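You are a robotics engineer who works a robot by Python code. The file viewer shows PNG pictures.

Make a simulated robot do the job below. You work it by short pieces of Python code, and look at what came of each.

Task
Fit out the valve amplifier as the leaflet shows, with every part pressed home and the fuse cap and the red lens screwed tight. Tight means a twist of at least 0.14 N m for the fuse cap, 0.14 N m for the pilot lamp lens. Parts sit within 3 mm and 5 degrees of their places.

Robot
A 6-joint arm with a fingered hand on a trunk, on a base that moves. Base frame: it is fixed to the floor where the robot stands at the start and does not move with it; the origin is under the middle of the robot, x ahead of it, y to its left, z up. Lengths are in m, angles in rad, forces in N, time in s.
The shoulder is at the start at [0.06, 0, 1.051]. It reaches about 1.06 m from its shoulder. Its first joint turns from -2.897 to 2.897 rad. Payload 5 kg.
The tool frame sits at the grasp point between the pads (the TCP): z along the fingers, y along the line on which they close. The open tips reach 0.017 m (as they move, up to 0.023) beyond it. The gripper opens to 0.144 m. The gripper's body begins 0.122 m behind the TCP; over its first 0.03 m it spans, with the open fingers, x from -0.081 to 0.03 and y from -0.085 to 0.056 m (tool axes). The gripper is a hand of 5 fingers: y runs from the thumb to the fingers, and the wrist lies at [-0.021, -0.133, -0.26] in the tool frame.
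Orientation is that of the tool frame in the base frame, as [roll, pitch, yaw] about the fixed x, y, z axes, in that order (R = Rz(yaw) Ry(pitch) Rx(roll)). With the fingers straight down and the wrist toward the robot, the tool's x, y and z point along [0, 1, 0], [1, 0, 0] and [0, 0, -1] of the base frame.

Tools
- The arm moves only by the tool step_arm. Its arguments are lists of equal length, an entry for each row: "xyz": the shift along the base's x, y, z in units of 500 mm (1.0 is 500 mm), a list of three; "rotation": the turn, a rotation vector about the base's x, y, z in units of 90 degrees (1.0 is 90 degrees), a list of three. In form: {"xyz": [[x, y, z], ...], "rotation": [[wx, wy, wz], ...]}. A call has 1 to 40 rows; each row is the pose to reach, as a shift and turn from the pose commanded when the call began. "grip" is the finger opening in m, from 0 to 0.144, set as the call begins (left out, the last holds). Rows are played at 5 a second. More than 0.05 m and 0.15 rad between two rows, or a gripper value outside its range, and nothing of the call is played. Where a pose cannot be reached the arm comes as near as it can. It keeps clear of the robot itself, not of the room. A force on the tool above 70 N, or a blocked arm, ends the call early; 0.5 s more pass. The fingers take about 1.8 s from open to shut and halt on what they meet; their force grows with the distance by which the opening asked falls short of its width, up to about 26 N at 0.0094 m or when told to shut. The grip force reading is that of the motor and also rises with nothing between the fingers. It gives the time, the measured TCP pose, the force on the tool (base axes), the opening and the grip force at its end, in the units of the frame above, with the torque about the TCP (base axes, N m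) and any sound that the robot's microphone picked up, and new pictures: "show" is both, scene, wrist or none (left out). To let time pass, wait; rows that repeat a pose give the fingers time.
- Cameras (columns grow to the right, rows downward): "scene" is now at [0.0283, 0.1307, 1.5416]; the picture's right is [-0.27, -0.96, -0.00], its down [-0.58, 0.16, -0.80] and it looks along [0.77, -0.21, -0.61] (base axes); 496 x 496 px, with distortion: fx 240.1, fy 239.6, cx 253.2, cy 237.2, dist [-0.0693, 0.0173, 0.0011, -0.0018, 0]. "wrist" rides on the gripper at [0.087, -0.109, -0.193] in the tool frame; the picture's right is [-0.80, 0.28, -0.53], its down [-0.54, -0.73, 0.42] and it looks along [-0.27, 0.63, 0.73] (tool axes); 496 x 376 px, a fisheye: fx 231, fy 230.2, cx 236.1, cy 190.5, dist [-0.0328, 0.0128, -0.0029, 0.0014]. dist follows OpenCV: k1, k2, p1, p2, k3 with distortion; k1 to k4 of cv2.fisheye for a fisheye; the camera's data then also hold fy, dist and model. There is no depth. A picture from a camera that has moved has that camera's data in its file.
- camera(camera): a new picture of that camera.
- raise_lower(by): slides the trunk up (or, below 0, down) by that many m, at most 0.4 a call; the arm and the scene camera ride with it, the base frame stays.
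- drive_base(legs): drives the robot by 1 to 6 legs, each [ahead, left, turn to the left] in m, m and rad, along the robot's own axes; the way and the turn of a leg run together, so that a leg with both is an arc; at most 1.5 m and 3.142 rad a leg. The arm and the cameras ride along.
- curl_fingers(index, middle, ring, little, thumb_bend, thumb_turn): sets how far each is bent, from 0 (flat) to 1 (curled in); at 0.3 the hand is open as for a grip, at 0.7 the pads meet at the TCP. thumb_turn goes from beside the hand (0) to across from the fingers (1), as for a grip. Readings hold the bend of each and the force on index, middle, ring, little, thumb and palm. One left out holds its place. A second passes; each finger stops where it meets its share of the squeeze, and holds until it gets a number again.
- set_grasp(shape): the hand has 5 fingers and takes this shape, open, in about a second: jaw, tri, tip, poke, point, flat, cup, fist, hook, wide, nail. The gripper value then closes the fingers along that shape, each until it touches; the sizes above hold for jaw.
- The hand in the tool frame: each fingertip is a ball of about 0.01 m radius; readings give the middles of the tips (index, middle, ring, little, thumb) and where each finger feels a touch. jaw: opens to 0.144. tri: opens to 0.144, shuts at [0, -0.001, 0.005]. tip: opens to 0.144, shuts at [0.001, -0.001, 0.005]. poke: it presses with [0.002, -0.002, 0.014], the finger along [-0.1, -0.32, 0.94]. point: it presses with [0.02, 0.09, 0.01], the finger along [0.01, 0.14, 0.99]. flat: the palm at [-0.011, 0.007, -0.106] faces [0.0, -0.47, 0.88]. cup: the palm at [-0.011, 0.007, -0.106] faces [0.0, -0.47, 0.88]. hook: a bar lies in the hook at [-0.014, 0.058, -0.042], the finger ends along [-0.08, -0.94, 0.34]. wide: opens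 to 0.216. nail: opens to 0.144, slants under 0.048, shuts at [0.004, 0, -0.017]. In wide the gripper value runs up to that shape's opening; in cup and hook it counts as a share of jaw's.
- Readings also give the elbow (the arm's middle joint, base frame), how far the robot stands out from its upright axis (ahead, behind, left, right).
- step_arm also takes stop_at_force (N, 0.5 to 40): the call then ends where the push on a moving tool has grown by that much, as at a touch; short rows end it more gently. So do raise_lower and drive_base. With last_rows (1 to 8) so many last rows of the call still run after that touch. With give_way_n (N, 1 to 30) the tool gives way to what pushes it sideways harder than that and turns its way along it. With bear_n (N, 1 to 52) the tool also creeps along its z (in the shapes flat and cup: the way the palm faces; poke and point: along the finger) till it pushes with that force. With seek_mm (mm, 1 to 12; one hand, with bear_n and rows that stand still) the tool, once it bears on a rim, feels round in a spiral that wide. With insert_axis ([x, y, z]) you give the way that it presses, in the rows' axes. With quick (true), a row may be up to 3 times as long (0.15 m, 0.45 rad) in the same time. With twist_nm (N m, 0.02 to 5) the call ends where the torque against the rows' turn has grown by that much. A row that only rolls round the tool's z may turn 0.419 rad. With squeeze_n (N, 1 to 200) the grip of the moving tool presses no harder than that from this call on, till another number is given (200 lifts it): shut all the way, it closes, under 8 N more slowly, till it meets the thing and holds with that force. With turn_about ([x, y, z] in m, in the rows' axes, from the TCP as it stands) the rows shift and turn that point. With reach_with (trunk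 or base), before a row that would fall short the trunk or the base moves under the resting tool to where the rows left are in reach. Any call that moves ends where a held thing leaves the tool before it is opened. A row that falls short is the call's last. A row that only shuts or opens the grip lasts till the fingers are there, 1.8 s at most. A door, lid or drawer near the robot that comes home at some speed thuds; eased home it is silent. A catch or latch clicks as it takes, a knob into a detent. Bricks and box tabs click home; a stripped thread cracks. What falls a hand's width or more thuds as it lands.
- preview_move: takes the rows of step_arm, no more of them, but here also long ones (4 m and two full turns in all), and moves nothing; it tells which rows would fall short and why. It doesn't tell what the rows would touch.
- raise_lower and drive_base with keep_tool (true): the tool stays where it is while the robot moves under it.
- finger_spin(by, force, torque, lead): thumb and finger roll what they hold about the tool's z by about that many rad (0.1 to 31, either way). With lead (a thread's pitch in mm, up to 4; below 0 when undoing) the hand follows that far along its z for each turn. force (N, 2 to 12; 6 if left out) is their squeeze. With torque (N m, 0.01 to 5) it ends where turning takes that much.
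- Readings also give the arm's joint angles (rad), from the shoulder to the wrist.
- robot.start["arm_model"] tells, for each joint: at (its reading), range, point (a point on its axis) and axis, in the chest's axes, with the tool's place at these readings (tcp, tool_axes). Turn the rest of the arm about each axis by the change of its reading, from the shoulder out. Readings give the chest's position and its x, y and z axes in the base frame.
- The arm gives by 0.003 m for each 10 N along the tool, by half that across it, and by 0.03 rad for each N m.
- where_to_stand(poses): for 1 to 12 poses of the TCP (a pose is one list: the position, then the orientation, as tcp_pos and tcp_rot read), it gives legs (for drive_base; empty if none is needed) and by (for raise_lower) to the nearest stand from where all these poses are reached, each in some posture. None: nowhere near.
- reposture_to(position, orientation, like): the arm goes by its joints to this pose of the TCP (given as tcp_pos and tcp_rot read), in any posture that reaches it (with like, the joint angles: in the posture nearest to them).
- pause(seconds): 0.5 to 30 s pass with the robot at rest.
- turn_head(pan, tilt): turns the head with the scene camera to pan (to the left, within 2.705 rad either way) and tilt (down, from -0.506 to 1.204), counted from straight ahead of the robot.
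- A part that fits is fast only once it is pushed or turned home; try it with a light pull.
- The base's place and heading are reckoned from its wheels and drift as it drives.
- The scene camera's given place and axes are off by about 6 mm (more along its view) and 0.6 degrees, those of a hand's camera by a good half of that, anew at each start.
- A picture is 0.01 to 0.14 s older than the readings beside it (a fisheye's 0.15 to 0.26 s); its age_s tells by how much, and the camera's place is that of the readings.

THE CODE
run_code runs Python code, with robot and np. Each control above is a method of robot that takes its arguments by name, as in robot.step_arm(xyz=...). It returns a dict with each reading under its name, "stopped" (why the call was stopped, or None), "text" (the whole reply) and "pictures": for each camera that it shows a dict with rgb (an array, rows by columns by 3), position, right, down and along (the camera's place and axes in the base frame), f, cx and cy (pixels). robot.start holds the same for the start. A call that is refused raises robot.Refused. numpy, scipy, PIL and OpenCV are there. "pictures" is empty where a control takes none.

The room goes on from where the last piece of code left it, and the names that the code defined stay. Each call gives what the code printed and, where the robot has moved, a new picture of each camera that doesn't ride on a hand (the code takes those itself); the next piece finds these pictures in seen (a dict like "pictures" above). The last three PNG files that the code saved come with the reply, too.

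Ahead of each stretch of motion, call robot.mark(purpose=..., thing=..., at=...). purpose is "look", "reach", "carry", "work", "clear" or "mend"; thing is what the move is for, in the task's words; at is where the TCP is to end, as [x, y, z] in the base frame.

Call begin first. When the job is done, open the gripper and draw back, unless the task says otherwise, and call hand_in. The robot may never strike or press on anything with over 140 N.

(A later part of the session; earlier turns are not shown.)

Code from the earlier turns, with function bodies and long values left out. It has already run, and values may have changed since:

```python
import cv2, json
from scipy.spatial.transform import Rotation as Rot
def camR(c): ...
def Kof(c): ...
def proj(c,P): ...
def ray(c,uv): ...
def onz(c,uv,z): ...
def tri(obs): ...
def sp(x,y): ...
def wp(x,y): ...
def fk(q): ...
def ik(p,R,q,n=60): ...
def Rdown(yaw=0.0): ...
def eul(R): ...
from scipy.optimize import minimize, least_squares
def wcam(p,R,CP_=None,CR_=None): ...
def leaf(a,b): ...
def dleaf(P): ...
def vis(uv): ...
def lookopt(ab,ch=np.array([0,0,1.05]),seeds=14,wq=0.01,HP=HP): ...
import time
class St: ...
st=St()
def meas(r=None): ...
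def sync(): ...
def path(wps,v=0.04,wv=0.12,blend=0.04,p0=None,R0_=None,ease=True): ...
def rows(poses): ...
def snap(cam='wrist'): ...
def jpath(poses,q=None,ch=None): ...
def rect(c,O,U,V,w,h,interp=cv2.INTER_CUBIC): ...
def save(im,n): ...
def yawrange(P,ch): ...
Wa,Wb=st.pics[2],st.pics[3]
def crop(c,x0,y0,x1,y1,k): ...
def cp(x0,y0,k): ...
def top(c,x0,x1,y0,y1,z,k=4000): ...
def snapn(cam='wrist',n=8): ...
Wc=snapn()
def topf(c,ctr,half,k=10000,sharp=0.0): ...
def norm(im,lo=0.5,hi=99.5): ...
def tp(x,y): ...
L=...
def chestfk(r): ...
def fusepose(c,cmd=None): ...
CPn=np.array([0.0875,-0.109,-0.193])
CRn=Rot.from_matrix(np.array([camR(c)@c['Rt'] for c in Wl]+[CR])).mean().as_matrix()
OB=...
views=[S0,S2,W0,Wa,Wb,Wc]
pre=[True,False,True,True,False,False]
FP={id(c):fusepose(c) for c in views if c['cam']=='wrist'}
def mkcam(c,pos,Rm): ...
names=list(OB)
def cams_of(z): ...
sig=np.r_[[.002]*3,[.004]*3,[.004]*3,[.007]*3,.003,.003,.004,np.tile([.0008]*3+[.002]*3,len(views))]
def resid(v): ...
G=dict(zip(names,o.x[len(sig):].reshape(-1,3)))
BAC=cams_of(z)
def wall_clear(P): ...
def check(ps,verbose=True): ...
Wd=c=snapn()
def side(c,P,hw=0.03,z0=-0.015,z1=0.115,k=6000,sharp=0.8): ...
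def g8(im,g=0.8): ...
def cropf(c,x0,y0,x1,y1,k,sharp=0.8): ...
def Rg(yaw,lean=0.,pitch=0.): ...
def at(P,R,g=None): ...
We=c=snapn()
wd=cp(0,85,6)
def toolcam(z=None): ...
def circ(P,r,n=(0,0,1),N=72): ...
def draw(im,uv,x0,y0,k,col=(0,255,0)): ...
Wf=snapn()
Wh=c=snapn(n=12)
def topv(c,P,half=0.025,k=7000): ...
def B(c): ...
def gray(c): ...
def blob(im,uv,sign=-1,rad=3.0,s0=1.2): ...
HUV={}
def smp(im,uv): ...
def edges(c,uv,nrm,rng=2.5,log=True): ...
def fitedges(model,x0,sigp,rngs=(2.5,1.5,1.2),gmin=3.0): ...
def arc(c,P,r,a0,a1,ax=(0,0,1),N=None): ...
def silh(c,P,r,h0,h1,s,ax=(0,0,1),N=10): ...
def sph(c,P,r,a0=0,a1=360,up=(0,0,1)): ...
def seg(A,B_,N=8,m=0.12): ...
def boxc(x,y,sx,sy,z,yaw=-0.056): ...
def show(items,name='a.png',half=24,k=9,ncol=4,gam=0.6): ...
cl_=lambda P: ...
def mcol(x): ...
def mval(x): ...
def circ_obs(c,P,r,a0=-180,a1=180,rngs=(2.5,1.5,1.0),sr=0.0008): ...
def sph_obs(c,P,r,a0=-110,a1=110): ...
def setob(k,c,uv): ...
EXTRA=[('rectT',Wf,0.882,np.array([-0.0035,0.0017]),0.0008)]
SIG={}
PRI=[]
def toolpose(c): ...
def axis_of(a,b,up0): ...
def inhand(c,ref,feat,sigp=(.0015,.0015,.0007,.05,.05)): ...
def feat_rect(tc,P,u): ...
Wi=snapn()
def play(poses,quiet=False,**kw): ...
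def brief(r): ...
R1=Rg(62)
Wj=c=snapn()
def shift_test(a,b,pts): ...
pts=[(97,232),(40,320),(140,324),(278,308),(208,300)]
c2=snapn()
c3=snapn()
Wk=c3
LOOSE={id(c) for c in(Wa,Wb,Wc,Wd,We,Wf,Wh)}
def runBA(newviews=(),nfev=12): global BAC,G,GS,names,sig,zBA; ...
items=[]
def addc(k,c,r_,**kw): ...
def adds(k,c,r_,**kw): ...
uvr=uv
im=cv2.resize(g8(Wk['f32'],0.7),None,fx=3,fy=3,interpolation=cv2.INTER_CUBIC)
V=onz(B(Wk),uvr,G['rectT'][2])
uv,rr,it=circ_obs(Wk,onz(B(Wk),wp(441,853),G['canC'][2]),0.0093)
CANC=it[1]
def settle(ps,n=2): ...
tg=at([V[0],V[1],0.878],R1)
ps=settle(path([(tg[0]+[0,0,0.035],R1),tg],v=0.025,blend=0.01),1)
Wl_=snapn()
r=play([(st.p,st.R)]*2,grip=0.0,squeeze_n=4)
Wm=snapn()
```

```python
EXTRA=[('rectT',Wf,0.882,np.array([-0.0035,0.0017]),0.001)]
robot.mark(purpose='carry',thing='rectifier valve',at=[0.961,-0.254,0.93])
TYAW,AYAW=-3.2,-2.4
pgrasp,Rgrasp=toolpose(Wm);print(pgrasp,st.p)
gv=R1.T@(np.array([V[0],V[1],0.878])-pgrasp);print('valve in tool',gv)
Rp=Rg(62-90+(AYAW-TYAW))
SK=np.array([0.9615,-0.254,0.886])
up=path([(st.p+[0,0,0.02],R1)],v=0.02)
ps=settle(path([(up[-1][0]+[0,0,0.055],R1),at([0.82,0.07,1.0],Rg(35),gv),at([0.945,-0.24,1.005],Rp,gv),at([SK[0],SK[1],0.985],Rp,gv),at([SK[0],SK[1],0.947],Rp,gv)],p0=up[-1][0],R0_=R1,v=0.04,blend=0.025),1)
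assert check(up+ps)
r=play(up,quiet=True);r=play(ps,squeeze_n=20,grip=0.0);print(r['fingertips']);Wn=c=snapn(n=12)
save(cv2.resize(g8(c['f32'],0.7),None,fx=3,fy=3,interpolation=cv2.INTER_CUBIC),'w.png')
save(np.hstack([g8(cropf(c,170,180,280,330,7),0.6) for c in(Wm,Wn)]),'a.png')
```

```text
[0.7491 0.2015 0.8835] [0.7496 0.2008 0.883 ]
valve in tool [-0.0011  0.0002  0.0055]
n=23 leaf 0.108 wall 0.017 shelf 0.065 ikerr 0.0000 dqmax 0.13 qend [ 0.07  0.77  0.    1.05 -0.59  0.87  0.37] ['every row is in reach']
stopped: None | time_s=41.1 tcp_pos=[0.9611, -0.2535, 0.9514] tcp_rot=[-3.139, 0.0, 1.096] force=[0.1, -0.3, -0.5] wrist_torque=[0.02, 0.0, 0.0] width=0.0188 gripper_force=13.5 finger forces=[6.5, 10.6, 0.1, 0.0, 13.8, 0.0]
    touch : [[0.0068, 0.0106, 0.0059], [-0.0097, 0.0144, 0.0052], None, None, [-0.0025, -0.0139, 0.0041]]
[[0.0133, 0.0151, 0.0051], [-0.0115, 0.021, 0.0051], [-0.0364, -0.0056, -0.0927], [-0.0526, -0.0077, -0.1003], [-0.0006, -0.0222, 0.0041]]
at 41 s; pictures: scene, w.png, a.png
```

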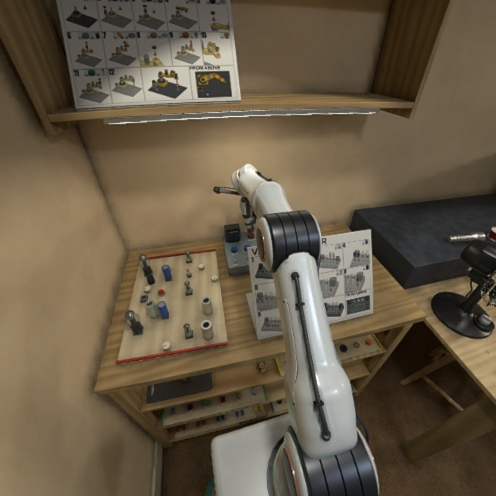

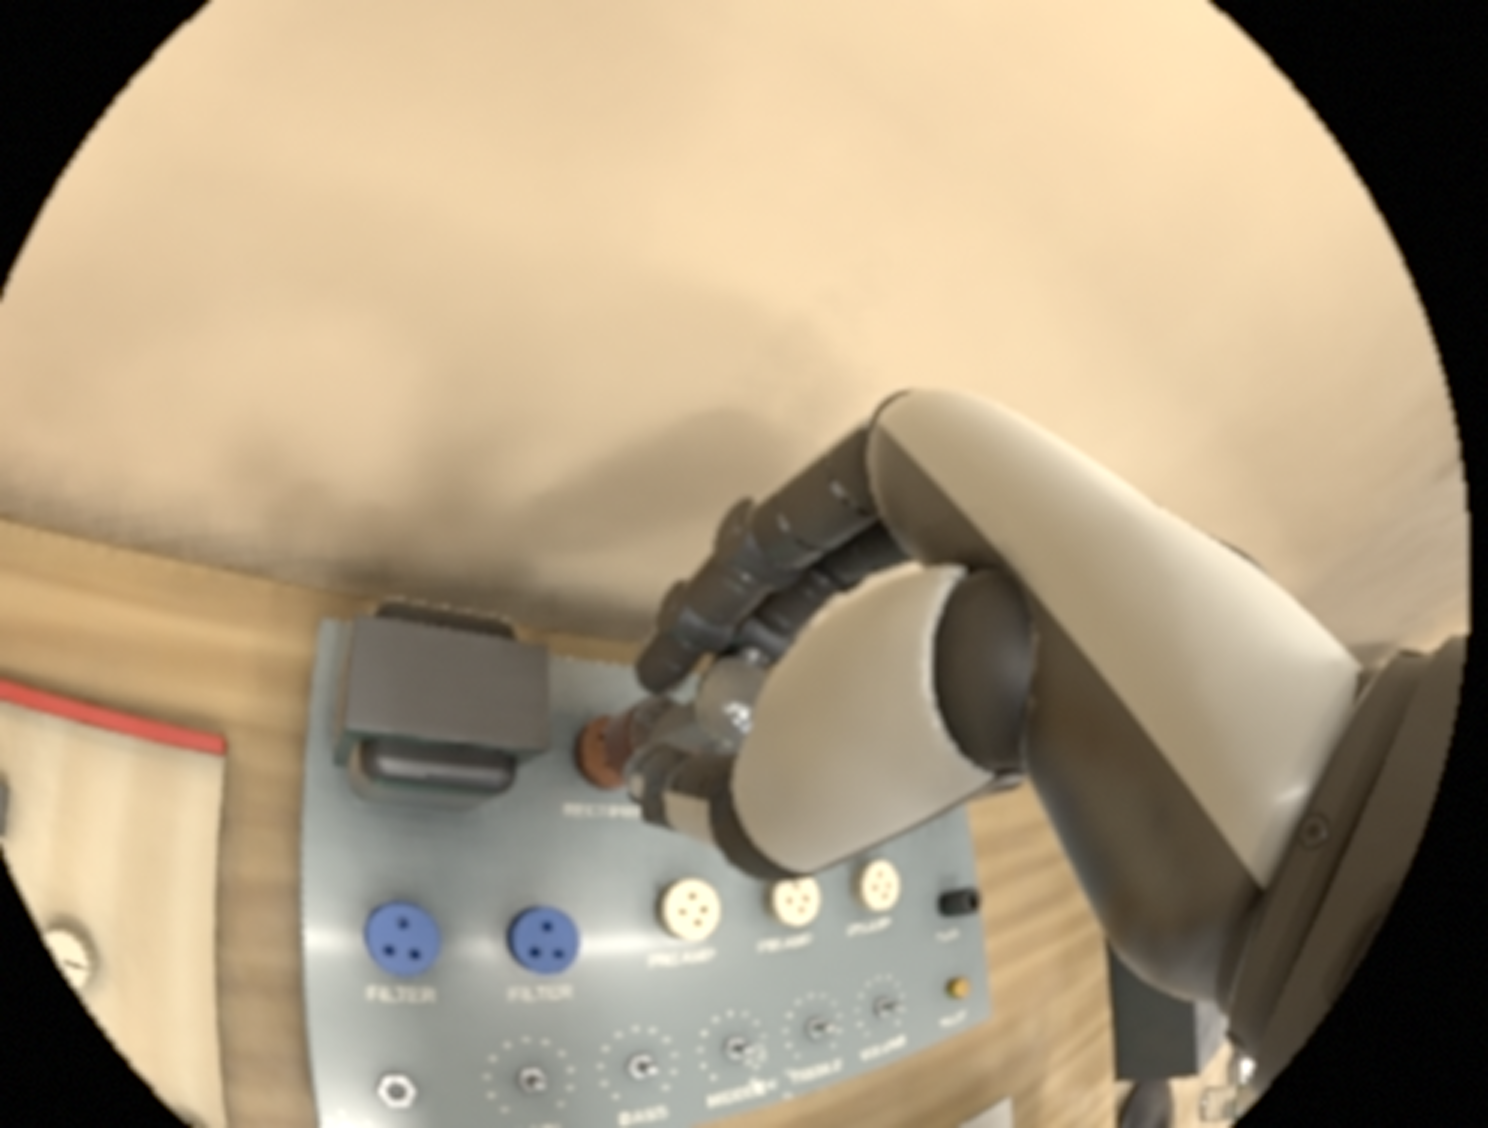

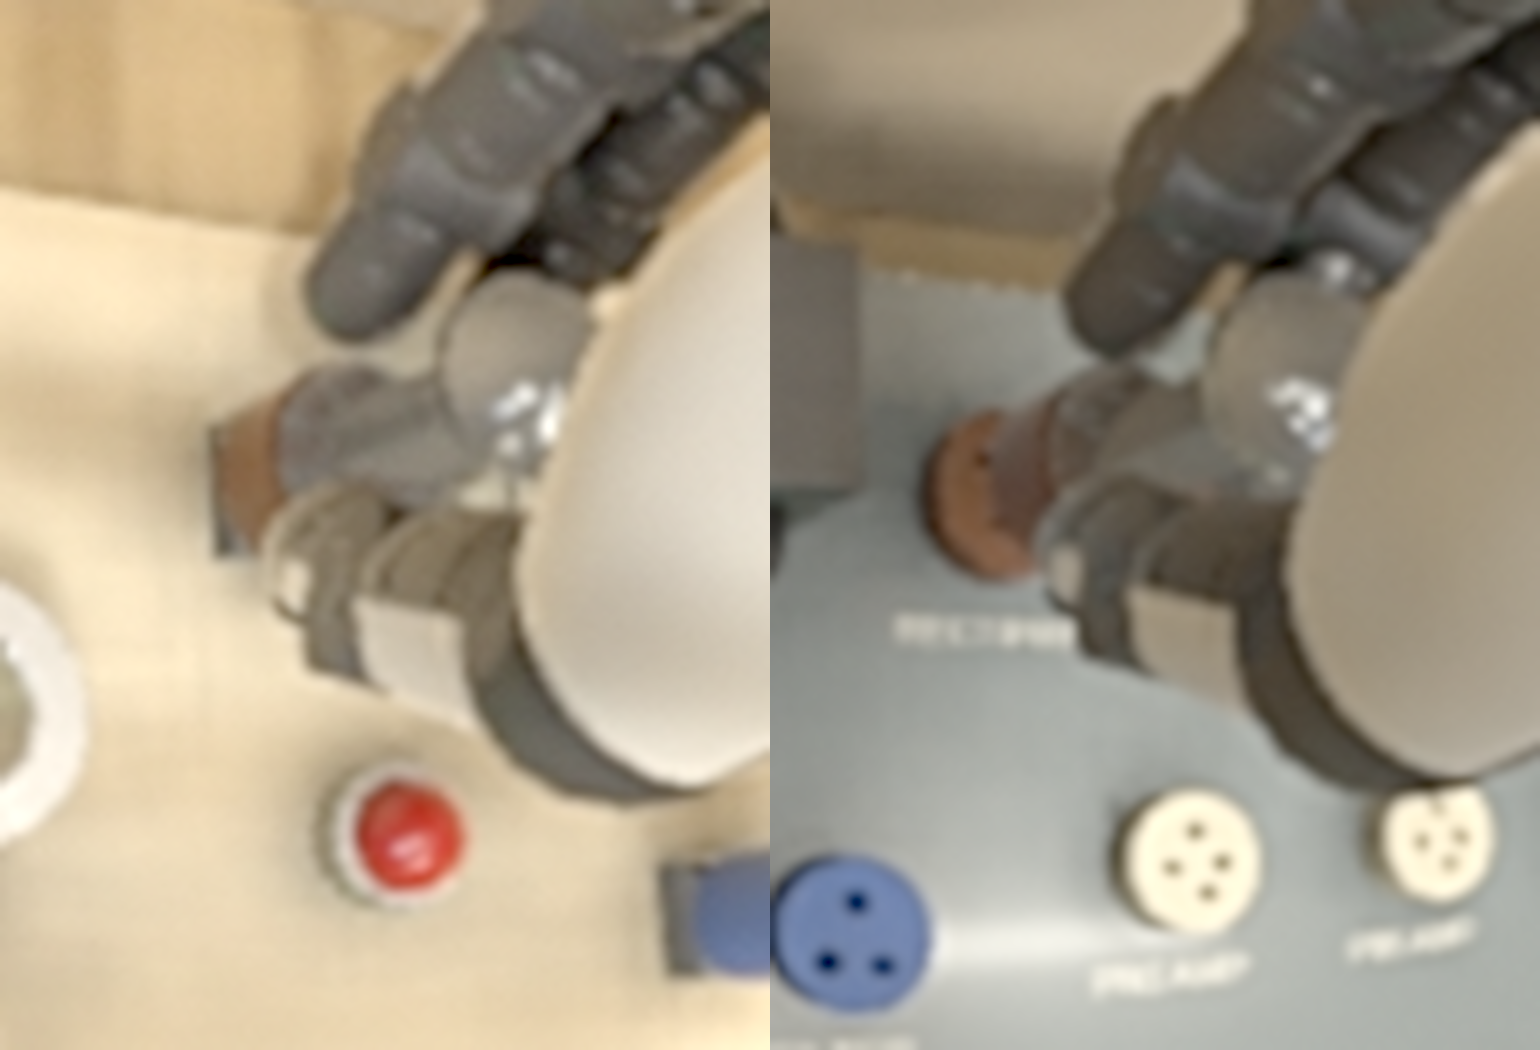

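```python
cC=B(Wc);gC=gray(Wc)
FEAT={}
for k,uvs in HUV.items():
    for j,uv in enumerate(uvs):
        n=f'{k}_h{j}';OB[n]=[(Wc,tuple(uv))];G[n]=onz(cC,uv,0.885);FEAT[n]=-1;SIG[(n,id(Wc))]=0.15 if k not in('pre3','pw1') else 0.35
dots={7:[(1163,664),(1124,603),(1118,532),(1145,465),(1203,417),(1272,406),(1338,425),(1394,476),(1417,543),(1406,613),(1366,673)],
8:[(80,1021),(41,958),(36,888),(62,822),(120,775),(189,764),(256,780),(309,830),(334,898),(324,970),(281,1028)],
9:[(434,1021),(396,959),(387,888),(417,822),(474,778),(542,764),(610,780),(665,832),(688,900),(677,970),(635,1029)],
10:[(790,1017),(750,956),(745,885),(774,818),(831,772),(899,761),(967,776),(1021,827),(1044,894),(1033,966),(991,1024)]}
for i,pp in dots.items():
    for j,(x,y) in enumerate(pp):
        P=L[i]+[0.018-(y-360*(i//4)+.5)/1e4,0.018-(x-360*(i%4)+.5)/1e4,0];uv=blob(gC,proj(Wc,P)[0],1,2.6,1.1)
        if uv is not None: n=f'd{i-7}_{j}';OB[n]=[(Wc,tuple(uv))];G[n]=onz(cC,uv,0.8755);FEAT[n]=1;SIG[(n,id(Wc))]=0.15
def findfeat(c,cam=None,keys=None,tol=2.0,minc=6):
    cam=cam or B(c);g_=gray(c);out={}
    for n in keys or FEAT:
        uv0=proj(cam,G[n])[0]
        if not(8<uv0[0]<486 and 8<uv0[1]<367): continue
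        ui,vi=int(round(uv0[0])),int(round(uv0[1]));s=FEAT[n]
        dog=s*(cv2.GaussianBlur(g_[vi-8:vi+9,ui-8:ui+9],(0,0),0.7)-cv2.GaussianBlur(g_[vi-8:vi+9,ui-8:ui+9],(0,0),2.0))
        ys,xs=np.mgrid[-8:9,-8:9];dog[np.hypot(xs+ui-uv0[0],ys+vi-uv0[1])>tol+.5]=-1e3;a=np.unravel_index(dog.argmax(),dog.shape)
        if dog[a]<minc*0.4: continue
        uv=blob(g_,(ui+a[1]-8,vi+a[0]-8),s,2.4,1.1)
        if uv is not None and np.linalg.norm(uv-uv0)<tol+.5: out[n]=uv
    return out
an=cp(170-110,180,7)
man={'c2_h0':an(857,902),'c2_h1':an(827,962),'c2_h2':an(882,966),'pre1_h0':an(1195,831),'pre1_h1':an(1172,867),'pre1_h2':an(1223,862),'pre1_h3':an(1208,892),'c1_h0':wp(403,923),'c1_h1':wp(390,950),'c1_h2':wp(415,954),'input':wp(396,1091),'d0_5':wp(530,1041),'d1_5':wp(637,1029),'pre3':wp(878,885)}
def pnp(c,obs,sp_=0.003,sr_=0.006,s_=0.25):
    cb=B(c);M0=camR(cb);X=np.array([G[k] for k in obs]);U=np.array([obs[k] for k in obs])
    mk=lambda y:mkcam(c,cb['position']+y[:3]*sp_,M0@cv2.Rodrigues(y[3:]*sr_)[0].T)
    w_=np.ones(len(X))
    for it in range(4):
        o=least_squares(lambda y:np.r_[y,((proj(mk(y),X)-U)*w_[:,None]/s_).ravel()],np.zeros(6));e=np.linalg.norm(proj(mk(o.x),X)-U,axis=1);w_=1/np.sqrt(1+(e/0.5)**2)
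    return mk(o.x),e,o.x*np.r_[[sp_]*3,[sr_]*3]
cn,e,d=pnp(Wn,man);print(e.round(1),d)
f=findfeat(Wn,cn);cn,e,d=pnp(Wn,f);print(len(f),np.median(e),d)
f=findfeat(Wn,cn,tol=1.5);f={k:v for k,v in f.items() if not k.startswith(('rect','pw1'))}
im=g8(cropf(Wn,100,220,340,376,6),0.7).copy()
for k,v in f.items(): draw(im,v,100,220,6)
for k in FEAT:
    if k not in f: draw(im,proj(cn,G[k]),100,220,6,(255,0,0))
save(im,'w.png')
```

```text
[0.1 0.3 0.  0.1 0.1 0.6 0.  0.  0.3 0.4 1.7 0.  0.7 0.3] [0.0008 0.0031 0.0004 0.0016 0.0036 0.0009]
59 0.30832682138333334 [ 0.0056  0.0005  0.0011  0.0081  0.0231 -0.0014]
at 41 s; pictures: w.png
```

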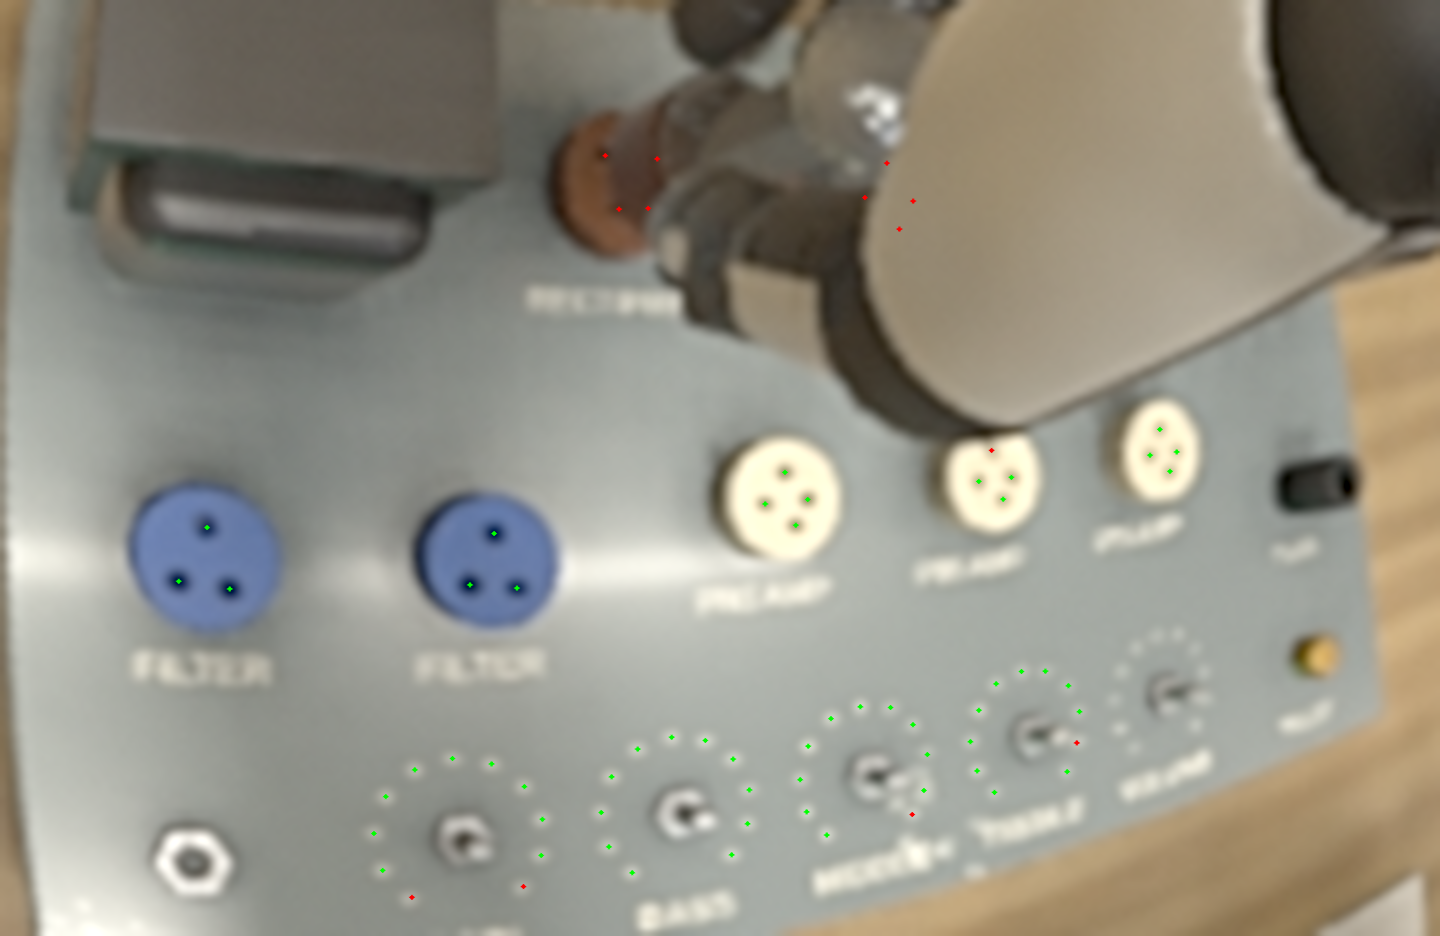

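```python
for k,v in f.items(): setob(k,Wn,v);SIG[(k,id(Wn))]=0.18
uv=blob(gray(Wn),proj(cn,G['rect_h0'])[0],-1,2.0,1.1);print(uv,proj(cn,G['rect_h0']));setob('rect_h0',Wn,uv);SIG[('rect_h0',id(Wn))]=0.4
w6=cp(100,220,6)
setob('input',Wn,w6(193,862));setob('pilot',Wn,w6(1322,654));setob('corner_r',Wn,w6(1385,714));setob('rail_fr',Wn,wp(226,744))
flat=lambda X:(X[:,2]-X[:,2].mean())/0.0001
PRI=[([k for k in FEAT if k.startswith('d')],flat),([k for k in FEAT if k.startswith('pre')]+['pre1','pre2','pre3'],flat),([k for k in FEAT if k.startswith(('c1','c2'))]+['c1','c2'],flat),
([k for k in FEAT if k.startswith(('rect','pw'))]+['rect','pw1','pw2'],flat),(['c1_h0','rect_h0'],lambda X:[(X[0,2]-X[1,2])/0.001])]
OB['rect2']=[(Wk,tuple(uvr))];G['rect2']=V.copy()
PRI.append((['rect2','rectT'],lambda X:[(X[0,2]-X[1,2])/0.0002]))
for k,r_ in[('capA',0.0103),('knA',0.0118)]: addc(k,Wm,r_)
adds('pAT',Wm,0.0137)
EXTRA=[('rectT',Wf,0.882,np.array([-0.0035,0.0017]),0.001),('rect2',Wm,0.878,np.array([-0.0028,0.0006]),0.001)]
t=time.time();runBA([Wn,Wm]);print(time.time()-t)
for k in['rect_h0','c1_h0','pre1_h0','d0_0','corner','input','pilot','rect2']: print(k,G[k],GS[k].round(1))
cn=B(Wn);print('res',np.median([np.linalg.norm(proj(cn,G[k])[0]-v) for k,v in f.items()]))
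dc=np.array([np.mean([G[f'd{i}_{j}'] for j in range(11)],0) for i in range(4)]);print(dc,np.degrees(np.arctan2(dc[3,0]-dc[0,0],dc[0,1]-dc[3,1])))
cC=B(Wc);items=[];SC={}
for k,r_,(a0,a1) in[('rect',0.0148,(20,340)),('pw1',0.0148,(20,340)),('c1',0.0135,(20,340)),('c2',0.0135,(20,340)),('pre1',0.0138,(-180,180)),('pre2',0.0138,(-180,180)),('pre3',0.0138,(-180,180))]:
    H=np.array([G[n] for n in FEAT if n.startswith(k+'_')]);P=G[k].copy();P[2]=H[0,2]
    m=lambda x:[(cb,arc(cb,np.array([x[0],x[1],P[2]]),x[2],-180,180)) for cb in([cC] if k in('rect','pw1') else [cC,cn])]
    x,e=fitedges(m,[P[0],P[1],r_],[.003,.003,.001]);SC[k]=np.array([x[0],x[1],P[2]]);items.append((cC,SC[k],[m(x)[0][1]]+list(H[:,None])))
    print(k,SC[k],round(x[2]*1e3,1),((H-SC[k])@Rot.from_euler('z',2.4,degrees=True).as_matrix().T)[:,:2].round(4).ravel()*1e3)
show(items,half=18,k=9)
print(toolpose(Wn),st.p)
```

```text
[199.9672 245.3333] [[200.4041 245.4455]]
hand-eye [-0.0026  0.0022 -0.0018  0.0043 -0.0079  0.0032] +- [0.0005 0.0006 0.0016 0.0017 0.0015 0.0015] rms 0.78
1.7860007286071777
rect_h0 [ 0.9694 -0.251   0.8851] [0.9 0.8 2. ]
c1_h0 [ 0.8927 -0.1642  0.8855] [0.7 0.7 1.9]
pre1_h0 [ 0.8984 -0.2867  0.8857] [0.8 0.8 1.9]
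d0_0 [ 0.8123 -0.1974  0.8737] [0.7 0.7 1.9]
corner [ 0.794  -0.1237  0.8736] [0.8 0.8 2.1]
input [ 0.8249 -0.1555  0.8772] [0.7 0.7 2. ]
pilot [ 0.8115 -0.4645  0.8804] [1.  1.4 2.1]
rect2 [0.7509 0.2006 0.9055] [0.7 0.6 1.8]
res 0.08957547461621151
[[ 0.8281 -0.2098  0.8738]
 [ 0.8263 -0.2579  0.8737]
 [ 0.8244 -0.3059  0.8737]
 [ 0.8226 -0.3542  0.8737]] -2.193747366047625
rect [ 0.9637 -0.2569  0.8851] 16.0 [ 5.5  6.   5.7 -6.3 -6.   3.1 -5.4 -3.7]
pw1 [ 0.961  -0.3233  0.8852] 16.0 [ 8.5 -0.4 -0.2  6.8 -0.6 -7.2 -7.7 -2.4]
c1 [ 0.8861 -0.1638  0.8855] 13.7 [ 6.6 -0.1 -3.9  5.5 -4.7 -4.1]
c2 [ 0.8847 -0.2198  0.8855] 13.7 [ 5.9 -0.1 -4.5  5.4 -5.4 -4. ]
pre1 [ 0.8922 -0.2863  0.8857] 13.6 [ 6.2 -0.2 -0.5  5.3 -0.3 -5.  -5.8 -2. ]
pre2 [ 0.8902 -0.3445  0.8857] 13.6 [ 6.4 -0.1 -0.7  4.8 -0.8 -5.1 -5.7 -2.1]
pre3 [ 0.8879 -0.4025  0.8857] 13.7 [ 6.1 -0.2 -0.5  4.9 -1.  -5.4 -5.7 -2.3]
(array([ 0.9609, -0.252 ,  0.9512]), array([[ 0.4577,  0.8891, -0.003 ],
       [ 0.8891, -0.4577,  0.0013],
       [-0.0002, -0.0032, -1.    ]])) [ 0.9619 -0.253   0.9525]
at 41 s; pictures: a.png
```

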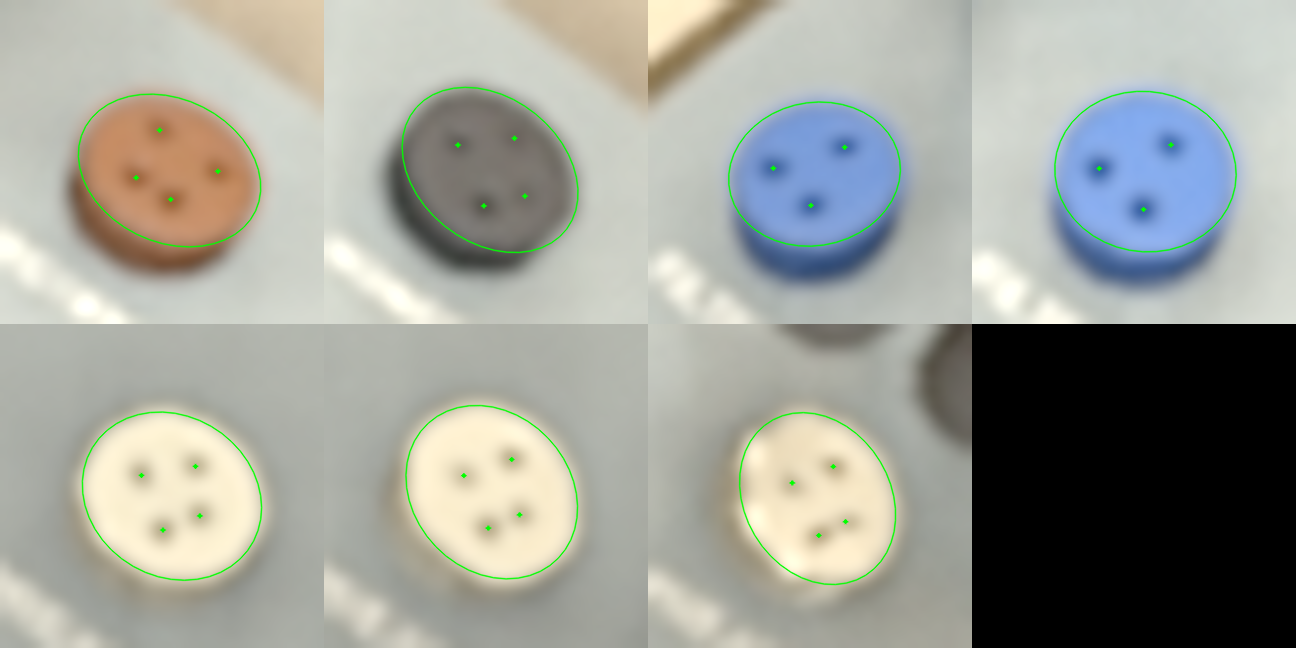

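```python
def fitedges(model,x0,sigp,rngs=(2.5,1.5,1.2),gmin=3.0):
    x=np.array(x0,float);x0=x.copy();sigp=np.array(sigp,float)
    for rng in rngs:
        T=[]
        for c,P in model(x):
            uv=proj(c,P);d=np.gradient(uv,axis=0);n=np.c_[d[:,1],-d[:,0]];n/=np.linalg.norm(n,axis=1)[:,None]+1e-12
            t,g_=edges(c,uv,n,rng);T.append((uv+n*t[:,None],n,np.clip(g_/10,0,1)*(g_>gmin)*np.sqrt(np.minimum(np.linalg.norm(d,axis=1),2)/2)))
        raw=lambda y:np.concatenate([((proj(c,P)-q)*n).sum(1)*w_/0.25 for (c,P),(q,n,w_) in zip(model(x0+y*sigp),T)])
        y=(x-x0)/sigp;ww=np.ones(len(raw(y)))
        for it in range(5):
            o=least_squares(lambda y:np.r_[y,raw(y)*ww],y,max_nfev=5);y=o.x;ww=1/np.sqrt(1+(raw(y)/1.5)**2)
        x=x0+y*sigp
    cov=np.linalg.inv(o.jac.T@o.jac);return x,np.sqrt(np.diag(cov))*sigp
def tcam(c):
    tc=dict(toolcam());tc['rgb']=c['rgb'];tc['f32']=c['f32'];return tc
UP=np.array([0,0,-1.])
def feat_r(tc,P,u,s,open_=False):
    # s: base top below grip, base radius, base bottom below grip, dome above grip, dome radius
    F=[arc(tc,P-s[0]*u,s[1],-130,70 if open_ else -15,u),arc(tc,P-s[2]*u,s[1],-75,20 if open_ else 5,u),silh(tc,P,s[1],-s[2]+.002,-s[0]-.001,-1,u,6),sph(tc,P+s[3]*u,s[4],-175,-75,u)]
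    return F
pg,Rg_=toolpose(Wm);P0=Rg_.T@(np.array([*G['rect2'][:2],0.878])-pg);u0=Rg_.T@[0,0,1.];print(P0,u0)
tc=tcam(Wl_);m=lambda x:[(tc,q) for q in feat_r(tc,P0+[x[5],x[6],0],u0,x,True)]
s,e=fitedges(m,[0.018,0.0155,0.039,0.028,0.0132,0,0],[.003,.0005,.003,.003,.001,.0007,.0007],rngs=(3,2,1.2));print(s,e)
items=[(tc,P0+[0,0,0.015],[q for _,q in m(s)])];P0s=P0+[s[5],s[6],0]
def inhand(c,P0,u0,feat,sigp=(.0015,.0015,.0003,.04,.04),rngs=(2.5,1.5,1.2)):
    tc=tcam(c);m=lambda x:[(tc,q) for q in feat(tc,P0+x[:3],axis_of(x[3],x[4],u0))]
    x,e=fitedges(m,np.zeros(5),sigp,rngs=rngs);return P0+x[:3],axis_of(x[3],x[4],u0),e,(tc,P0+[0,0,0.015],[q for _,q in m(x)])
for c in(Wl_,Wm,Wn):
    P,u,e,it=inhand(c,P0s,u0,lambda tc,P,u:feat_r(tc,P,u,s));print(P,u,'pins',P-0.047*u,e)
    if c is not Wl_: items.append(it)
show(items,half=32,k=8,ncol=3)
```

```text
[-0.0021 -0.0001  0.0052] [-0.0025 -0.0001 -1.    ]
[0.0146 0.0154 0.0385 0.0346 0.0139 0.0002 0.0011] [0.001  0.0001 0.0011 0.0008 0.0002 0.0004 0.0005]
[-0.0018  0.0011  0.0052] [-0.0006  0.0071 -1.    ] pins [-0.0018  0.0008  0.0522] [0.0001 0.0002 0.0003 0.0045 0.0028]
[-0.0024  0.0005  0.0052] [-0.0338  0.0316 -0.9989] pins [-0.0008 -0.001   0.0522] [0.0001 0.0002 0.0003 0.0048 0.0031]
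[-0.0021 -0.0002  0.0053] [ 0.0076 -0.011  -0.9999] pins [-0.0024  0.0003  0.0523] [0.0001 0.0002 0.0003 0.0054 0.0033]
at 41 s; pictures: a.png
```

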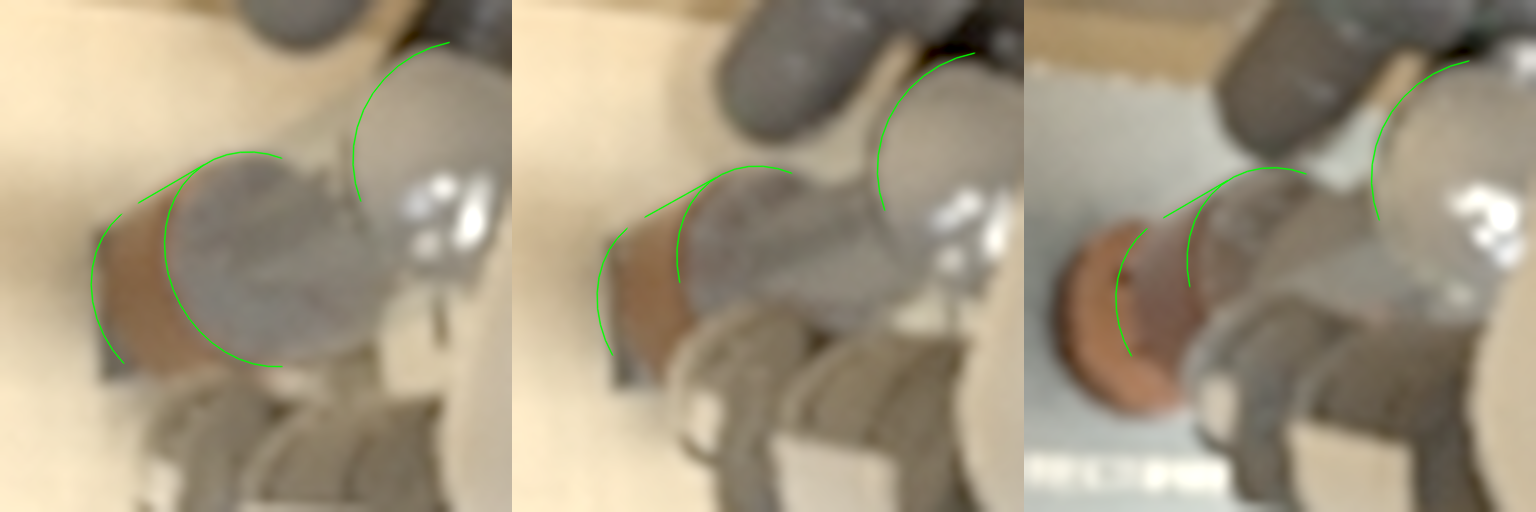

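```python
tc=tcam(Wl_);m=lambda x:[(tc,q) for i,q in enumerate(feat_r(tc,P0+[x[5],x[6],0],u0,x,True)) if i!=1]
s,e=fitedges(m,[0.016,0.0155,0.034,0.03,0.0132,0,0],[.003,.0005,.003,.004,.001,.0007,.0007],rngs=(3,2,1.2));print(s,e);P0s=P0+[s[5],s[6],0]
tcn=tcam(Wn)
m=lambda x:[(tcn,q) for q in feat_r(tcn,P0s+x[:3],axis_of(x[3],x[4],u0),[s[0],s[1],x[5],s[3],s[4]])]
x,e=fitedges(m,[0,0,0,0,0,0.034],[.0015,.0015,.0003,.04,.04,.003],rngs=(1.8,1.5,1.2));print(x,e)
Pv=P0s+x[:3];uv_=axis_of(x[3],x[4],u0);s[2]=x[5]
pn,Rn=toolpose(Wn);tip=pn+Rn@(Pv-0.046*uv_);print('up',Rn@uv_,'tip',tip,'socket',SC['rect'],'offset',SC['rect']-tip)
cb=B(Wn);show([(tcn,P0+[0,0,0.015],[q for _,q in m(x)]),(cb,pn+Rn@(P0+[0,0,0.015]),[circ(SC['rect'],0.016)]+[G[f'rect_h{j}'][None] for j in range(4)])],half=32,k=10,ncol=2)
```

```text
[0.014  0.0153 0.034  0.0353 0.014  0.0005 0.0009] [0.001  0.0001 0.003  0.0008 0.0002 0.0004 0.0005]
[ 0.0001 -0.0018  0.     -0.0034  0.0004  0.0321] [0.0002 0.0002 0.0003 0.0063 0.0039 0.0008]
up [-0.0014 -0.0023  1.    ] tip [ 0.9593 -0.2528  0.9   ] socket [ 0.9637 -0.2569  0.8851] offset [ 0.0044 -0.0041 -0.0149]
at 41 s; pictures: a.png
```

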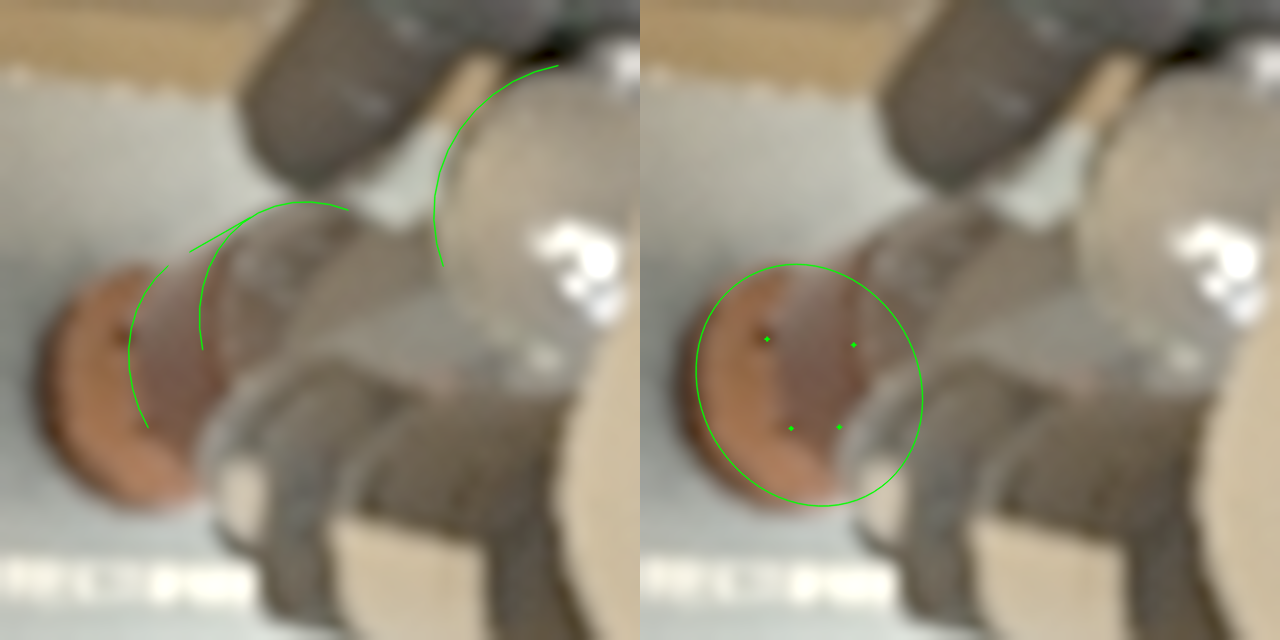

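```python
off=SC['rect']-tip;pz=st.p+off    # commanded place at which the pin tips meet the socket's top
ps=path([(pz+[0,0,0.006],Rp)],v=0.006,ease=False)+path([(pz+[0,0,-0.013],Rp)],p0=pz+[0,0,0.006],R0_=Rp,v=0.002,ease=False)
r=play(ps,stop_at_force=3.0);print('depth',pz[2]-0.0012-meas()[0][2],r['fingertips']);Wo=c=snapn(n=12)
cb=B(c);f=findfeat(c,tol=2.5);f={k:v for k,v in f.items() if not k.startswith(('rect','pw1'))};cb,e,d=pnp(c,f,0.001,0.002);print(len(f),np.median(e),d)
show([(tcam(Wn),P0+[0,0,0.015],[]),(tcam(c),P0+[0,0,0.015],[q for _,q in m(x)]),(cb,SC['rect']+[0,0,0.03],[circ(SC['rect'],0.016),(circ(SC['rect']-[0,0,0.0115],0.016),(255,0,0))])],half=32,k=8,ncol=3)
```

```text
stopped: stopped in row 8: the force on the tool changed by as much as was asked; the commanded pose now lies on the row's line, as far along as the tool got | time_s=43.1 tcp_pos=[0.9664, -0.2565, 0.9393] tcp_rot=[-3.139, 0.0, 1.096] force=[0.3, 0.0, 1.7] wrist_torque=[0.01, -0.05, 0.02] width=0.0181 gripper_force=16.9 finger forces=[7.4, 10.8, 0.0, 0.0, 15.7, 0.0]
    touch : [[0.0069, 0.0095, 0.0055], [-0.0105, 0.0143, 0.0053], None, None, [-0.0019, -0.014, 0.0041]]
depth -0.0028862009940764377 [[0.0129, 0.0155, 0.006], [-0.0133, 0.0206, 0.0049], [-0.0364, -0.0056, -0.0927], [-0.0526, -0.0077, -0.1003], [-0.0006, -0.0222, 0.0041]]
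55 0.1211780551243393 [ 0.0001  0.0004 -0.0004  0.001   0.0005 -0.    ]
at 43 s; pictures: scene, a.png
```

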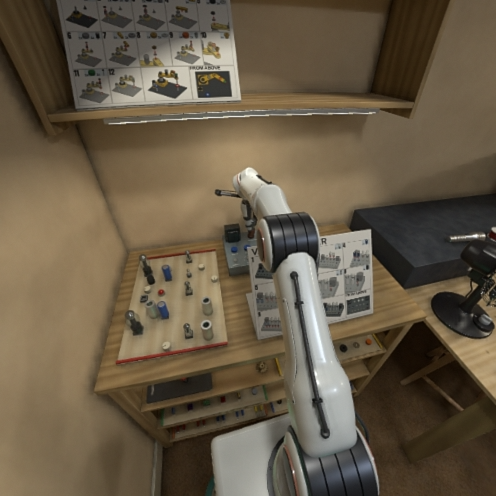

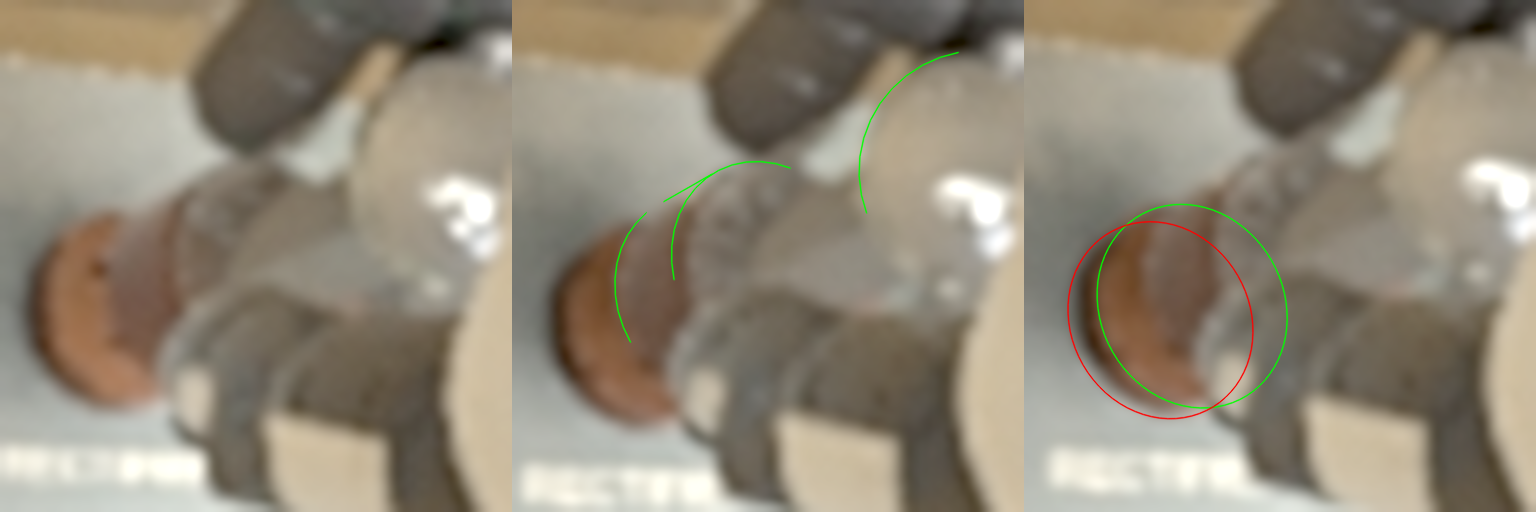

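```python
def toolpose_c(cb):
    tc=toolcam();R_=camR(cb).T@camR(tc);return cb['position']-R_@tc['position'],R_
po,Ro=toolpose_c(cb);print('tip now',po+Ro@(Pv-0.049*uv_),SC['rect'])
robot.mark(purpose='work',thing='rectifier valve',at=[0.9664,-0.2565,0.923])
r=play([(st.p,st.R)]*3,bear_n=14,seek_mm=3,squeeze_n=200,grip=0.0);print(r['text']);Wp=c=snapn(n=12)
show([(tcam(Wo),P0+[0,0,0.015],[]),(tcam(c),P0+[0,0,0.015],[q for _,q in m(x)])],half=32,k=10,ncol=2)
```

```text
tip now [ 0.9645 -0.2568  0.8833] [ 0.9637 -0.2569  0.8851]
stopped: stopped in row 3: it sank and bears again, or is held from two sides; the commanded pose is now the measured one | time_s=59.3 tcp_pos=[0.9673, -0.2533, 0.9294] tcp_rot=[-3.104, 0.021, 1.172] force=[0.4, 0.6, 1.0] mean force=[-0.26, 0.53, 4.75] wrist_torque=[0.04, -0.02, 0.11] width=0.0188 gripper_force=26.2 finger forces=[11.3, 16.6, 0.0, 0.0, 22.5, 0.0]
    touch : [[0.0063, 0.0096, 0.0051], [-0.0118, 0.0147, 0.0047], None, None, [-0.0024, -0.013, 0.0039]]
    the tool went since the first touch : [0.0015, 0.004, -0.0075]
time_s: 59.3
tcp_pos: [0.9673, -0.2533, 0.9294]
tcp_rot: [-3.104, 0.021, 1.172]
force: [0.4, 0.6, 1.0]
mean force: [-0.26, 0.53, 4.75]
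wrist_torque: [0.04, -0.02, 0.11]
width: 0.0188
gripper_force: 26.2
shape: tri
bend: [0.69, 0.64, 1.0, 1.0, 0.64, 1.0]
finger forces: [11.3, 16.6, 0.0, 0.0, 22.5, 0.0]
fingertips: [[0.012, 0.0144, 0.0046], [-0.0133, 0.0206, 0.0049], [-0.0364, -0.0056, -0.0927], [-0.0531, -0.0081, -0.1004], [0.0008, -0.0206, 0.0045]]
touch: [[0.0063, 0.0096, 0.0051], [-0.0118, 0.0147, 0.0047], -, -, [-0.0024, -0.013, 0.0039]]
joint angles: [0.077, 0.833, 0.0, 0.984, -0.525, 0.892, 0.237]
elbow: [0.4414, -0.1874, 1.2599]
joints allow a turn about the tool's z of: [0.698, -1.047]
the tool went since the first touch: [0.0015, 0.004, -0.0075]
trunk travel left (down, up): [-0.46, 0.13]
robot x, y, heading: [0.0904, -0.1681, 0.001]
stands out: [0.948, 0.319, 0.319, 0.319]
chest position: [0.0942, -0.1685, 1.0495]
chest axes: [[1.0, 0.0024, -0.0018], [-0.0024, 1.0, -0.0003], [0.0018, 0.0003, 1.0]]
head pan, tilt: [-0.272, 0.651]
stopped in row 3: it sank and bears again, or is held from two sides; the commanded pose is now the measured one
at 59 s; pictures: scene, a.png
```

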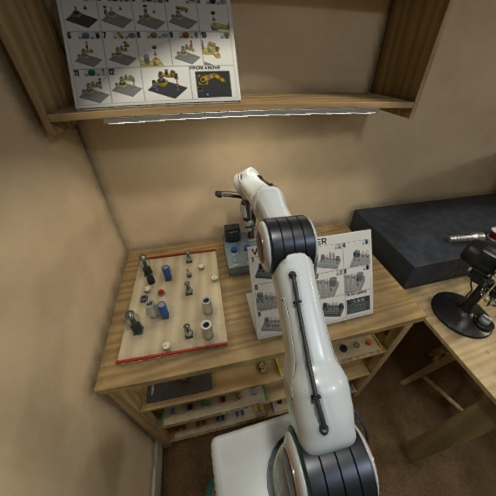

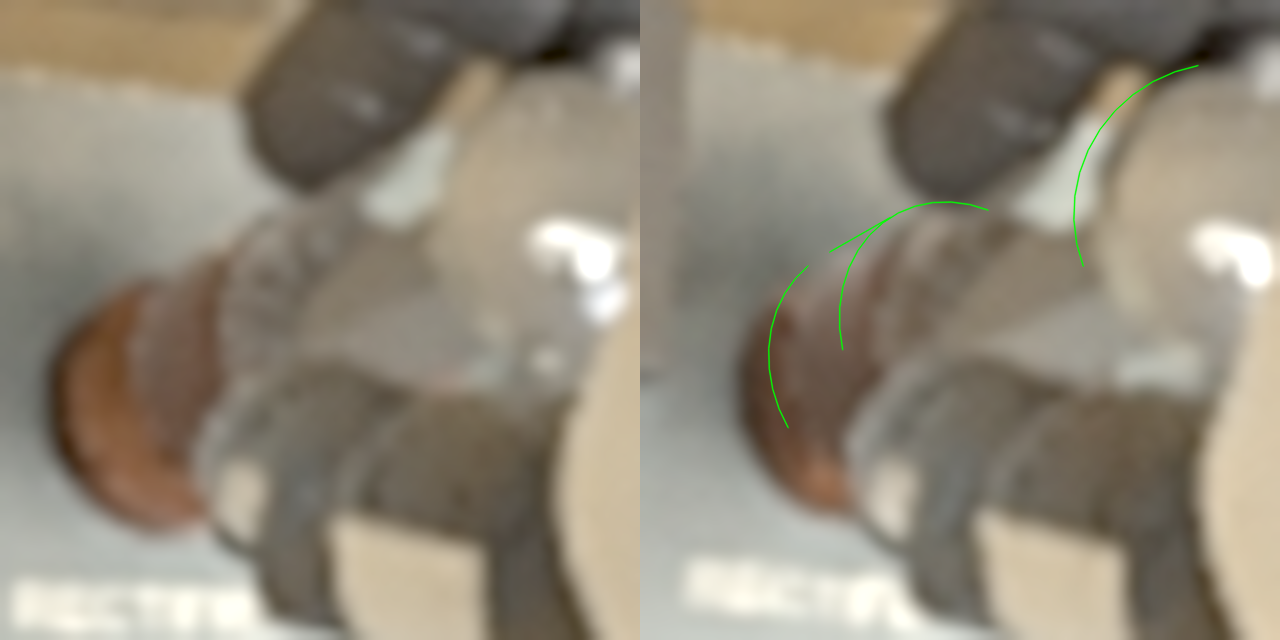

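```python
def loc(c,excl=('rect','pw1'),tol=2.5):
    keys=[k for k in FEAT if not k.startswith(excl)]
    f=findfeat(c,keys=keys,tol=tol);cb,e,d=pnp(c,f,0.001,0.002)
    f=findfeat(c,cb,keys=keys,tol=1.2);cb,e,d=pnp(c,f,0.001,0.002)
    print('loc',len(f),'res',np.median(e).round(2),d);c['f']=c['f'];c['feat']=f;BAC[id(c)]=cb;return cb
cb=loc(Wp);pp,Rpp=toolpose_c(cb);print(pp,Rot.from_matrix(Rpp@Rp.T).as_rotvec(degrees=True))
tc=tcam(Wp)
m2=lambda x:[(tc,q) for q in feat_r(tc,Pv+x[:3],axis_of(x[3],x[4],uv_),[0.0155,s[1],0.033,s[3],0.0132])]
x2,e=fitedges(m2,[-0.001,0,-0.003,0,0],[.001,.001,.003,.04,.04],rngs=(2.5,1.5,1.2));print(x2,e)
u2=axis_of(x2[3],x2[4],uv_);print('up',Rpp@u2,'foot',pp+Rpp@(Pv+x2[:3]-0.033*u2),'tip',pp+Rpp@(Pv+x2[:3]-0.049*u2),SC['rect'])
show([(tc,P0+[0,0,0.015],[q for _,q in m2(x2)]),(cb,SC['rect']+[0,0,0.03],[(circ(SC['rect']+[0,0,h],0.0155),col) for h,col in((0,(0,255,0)),(0.02,(255,0,0)))])],half=32,k=10,ncol=2)
S7=snapn('scene',16);save(g8(cropf(S7,225,205,275,255,20,0.3),0.7),'s.png')
```

```text
loc 53 res 0.11 [ 0.0004  0.0013 -0.0002 -0.0003  0.0002 -0.0019]
[ 0.9675 -0.2521  0.9295] [-0.1897  2.4986  4.1767]
[-0.0012 -0.0001 -0.0017 -0.0035 -0.0375] [0.0005 0.0007 0.0013 0.0059 0.0041]
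up [0.0505 0.0394 0.9979] foot [ 0.9635 -0.2555  0.8931] tip [ 0.9627 -0.2562  0.8772] [ 0.9637 -0.2569  0.8851]
at 59 s; pictures: a.png, s.png
```

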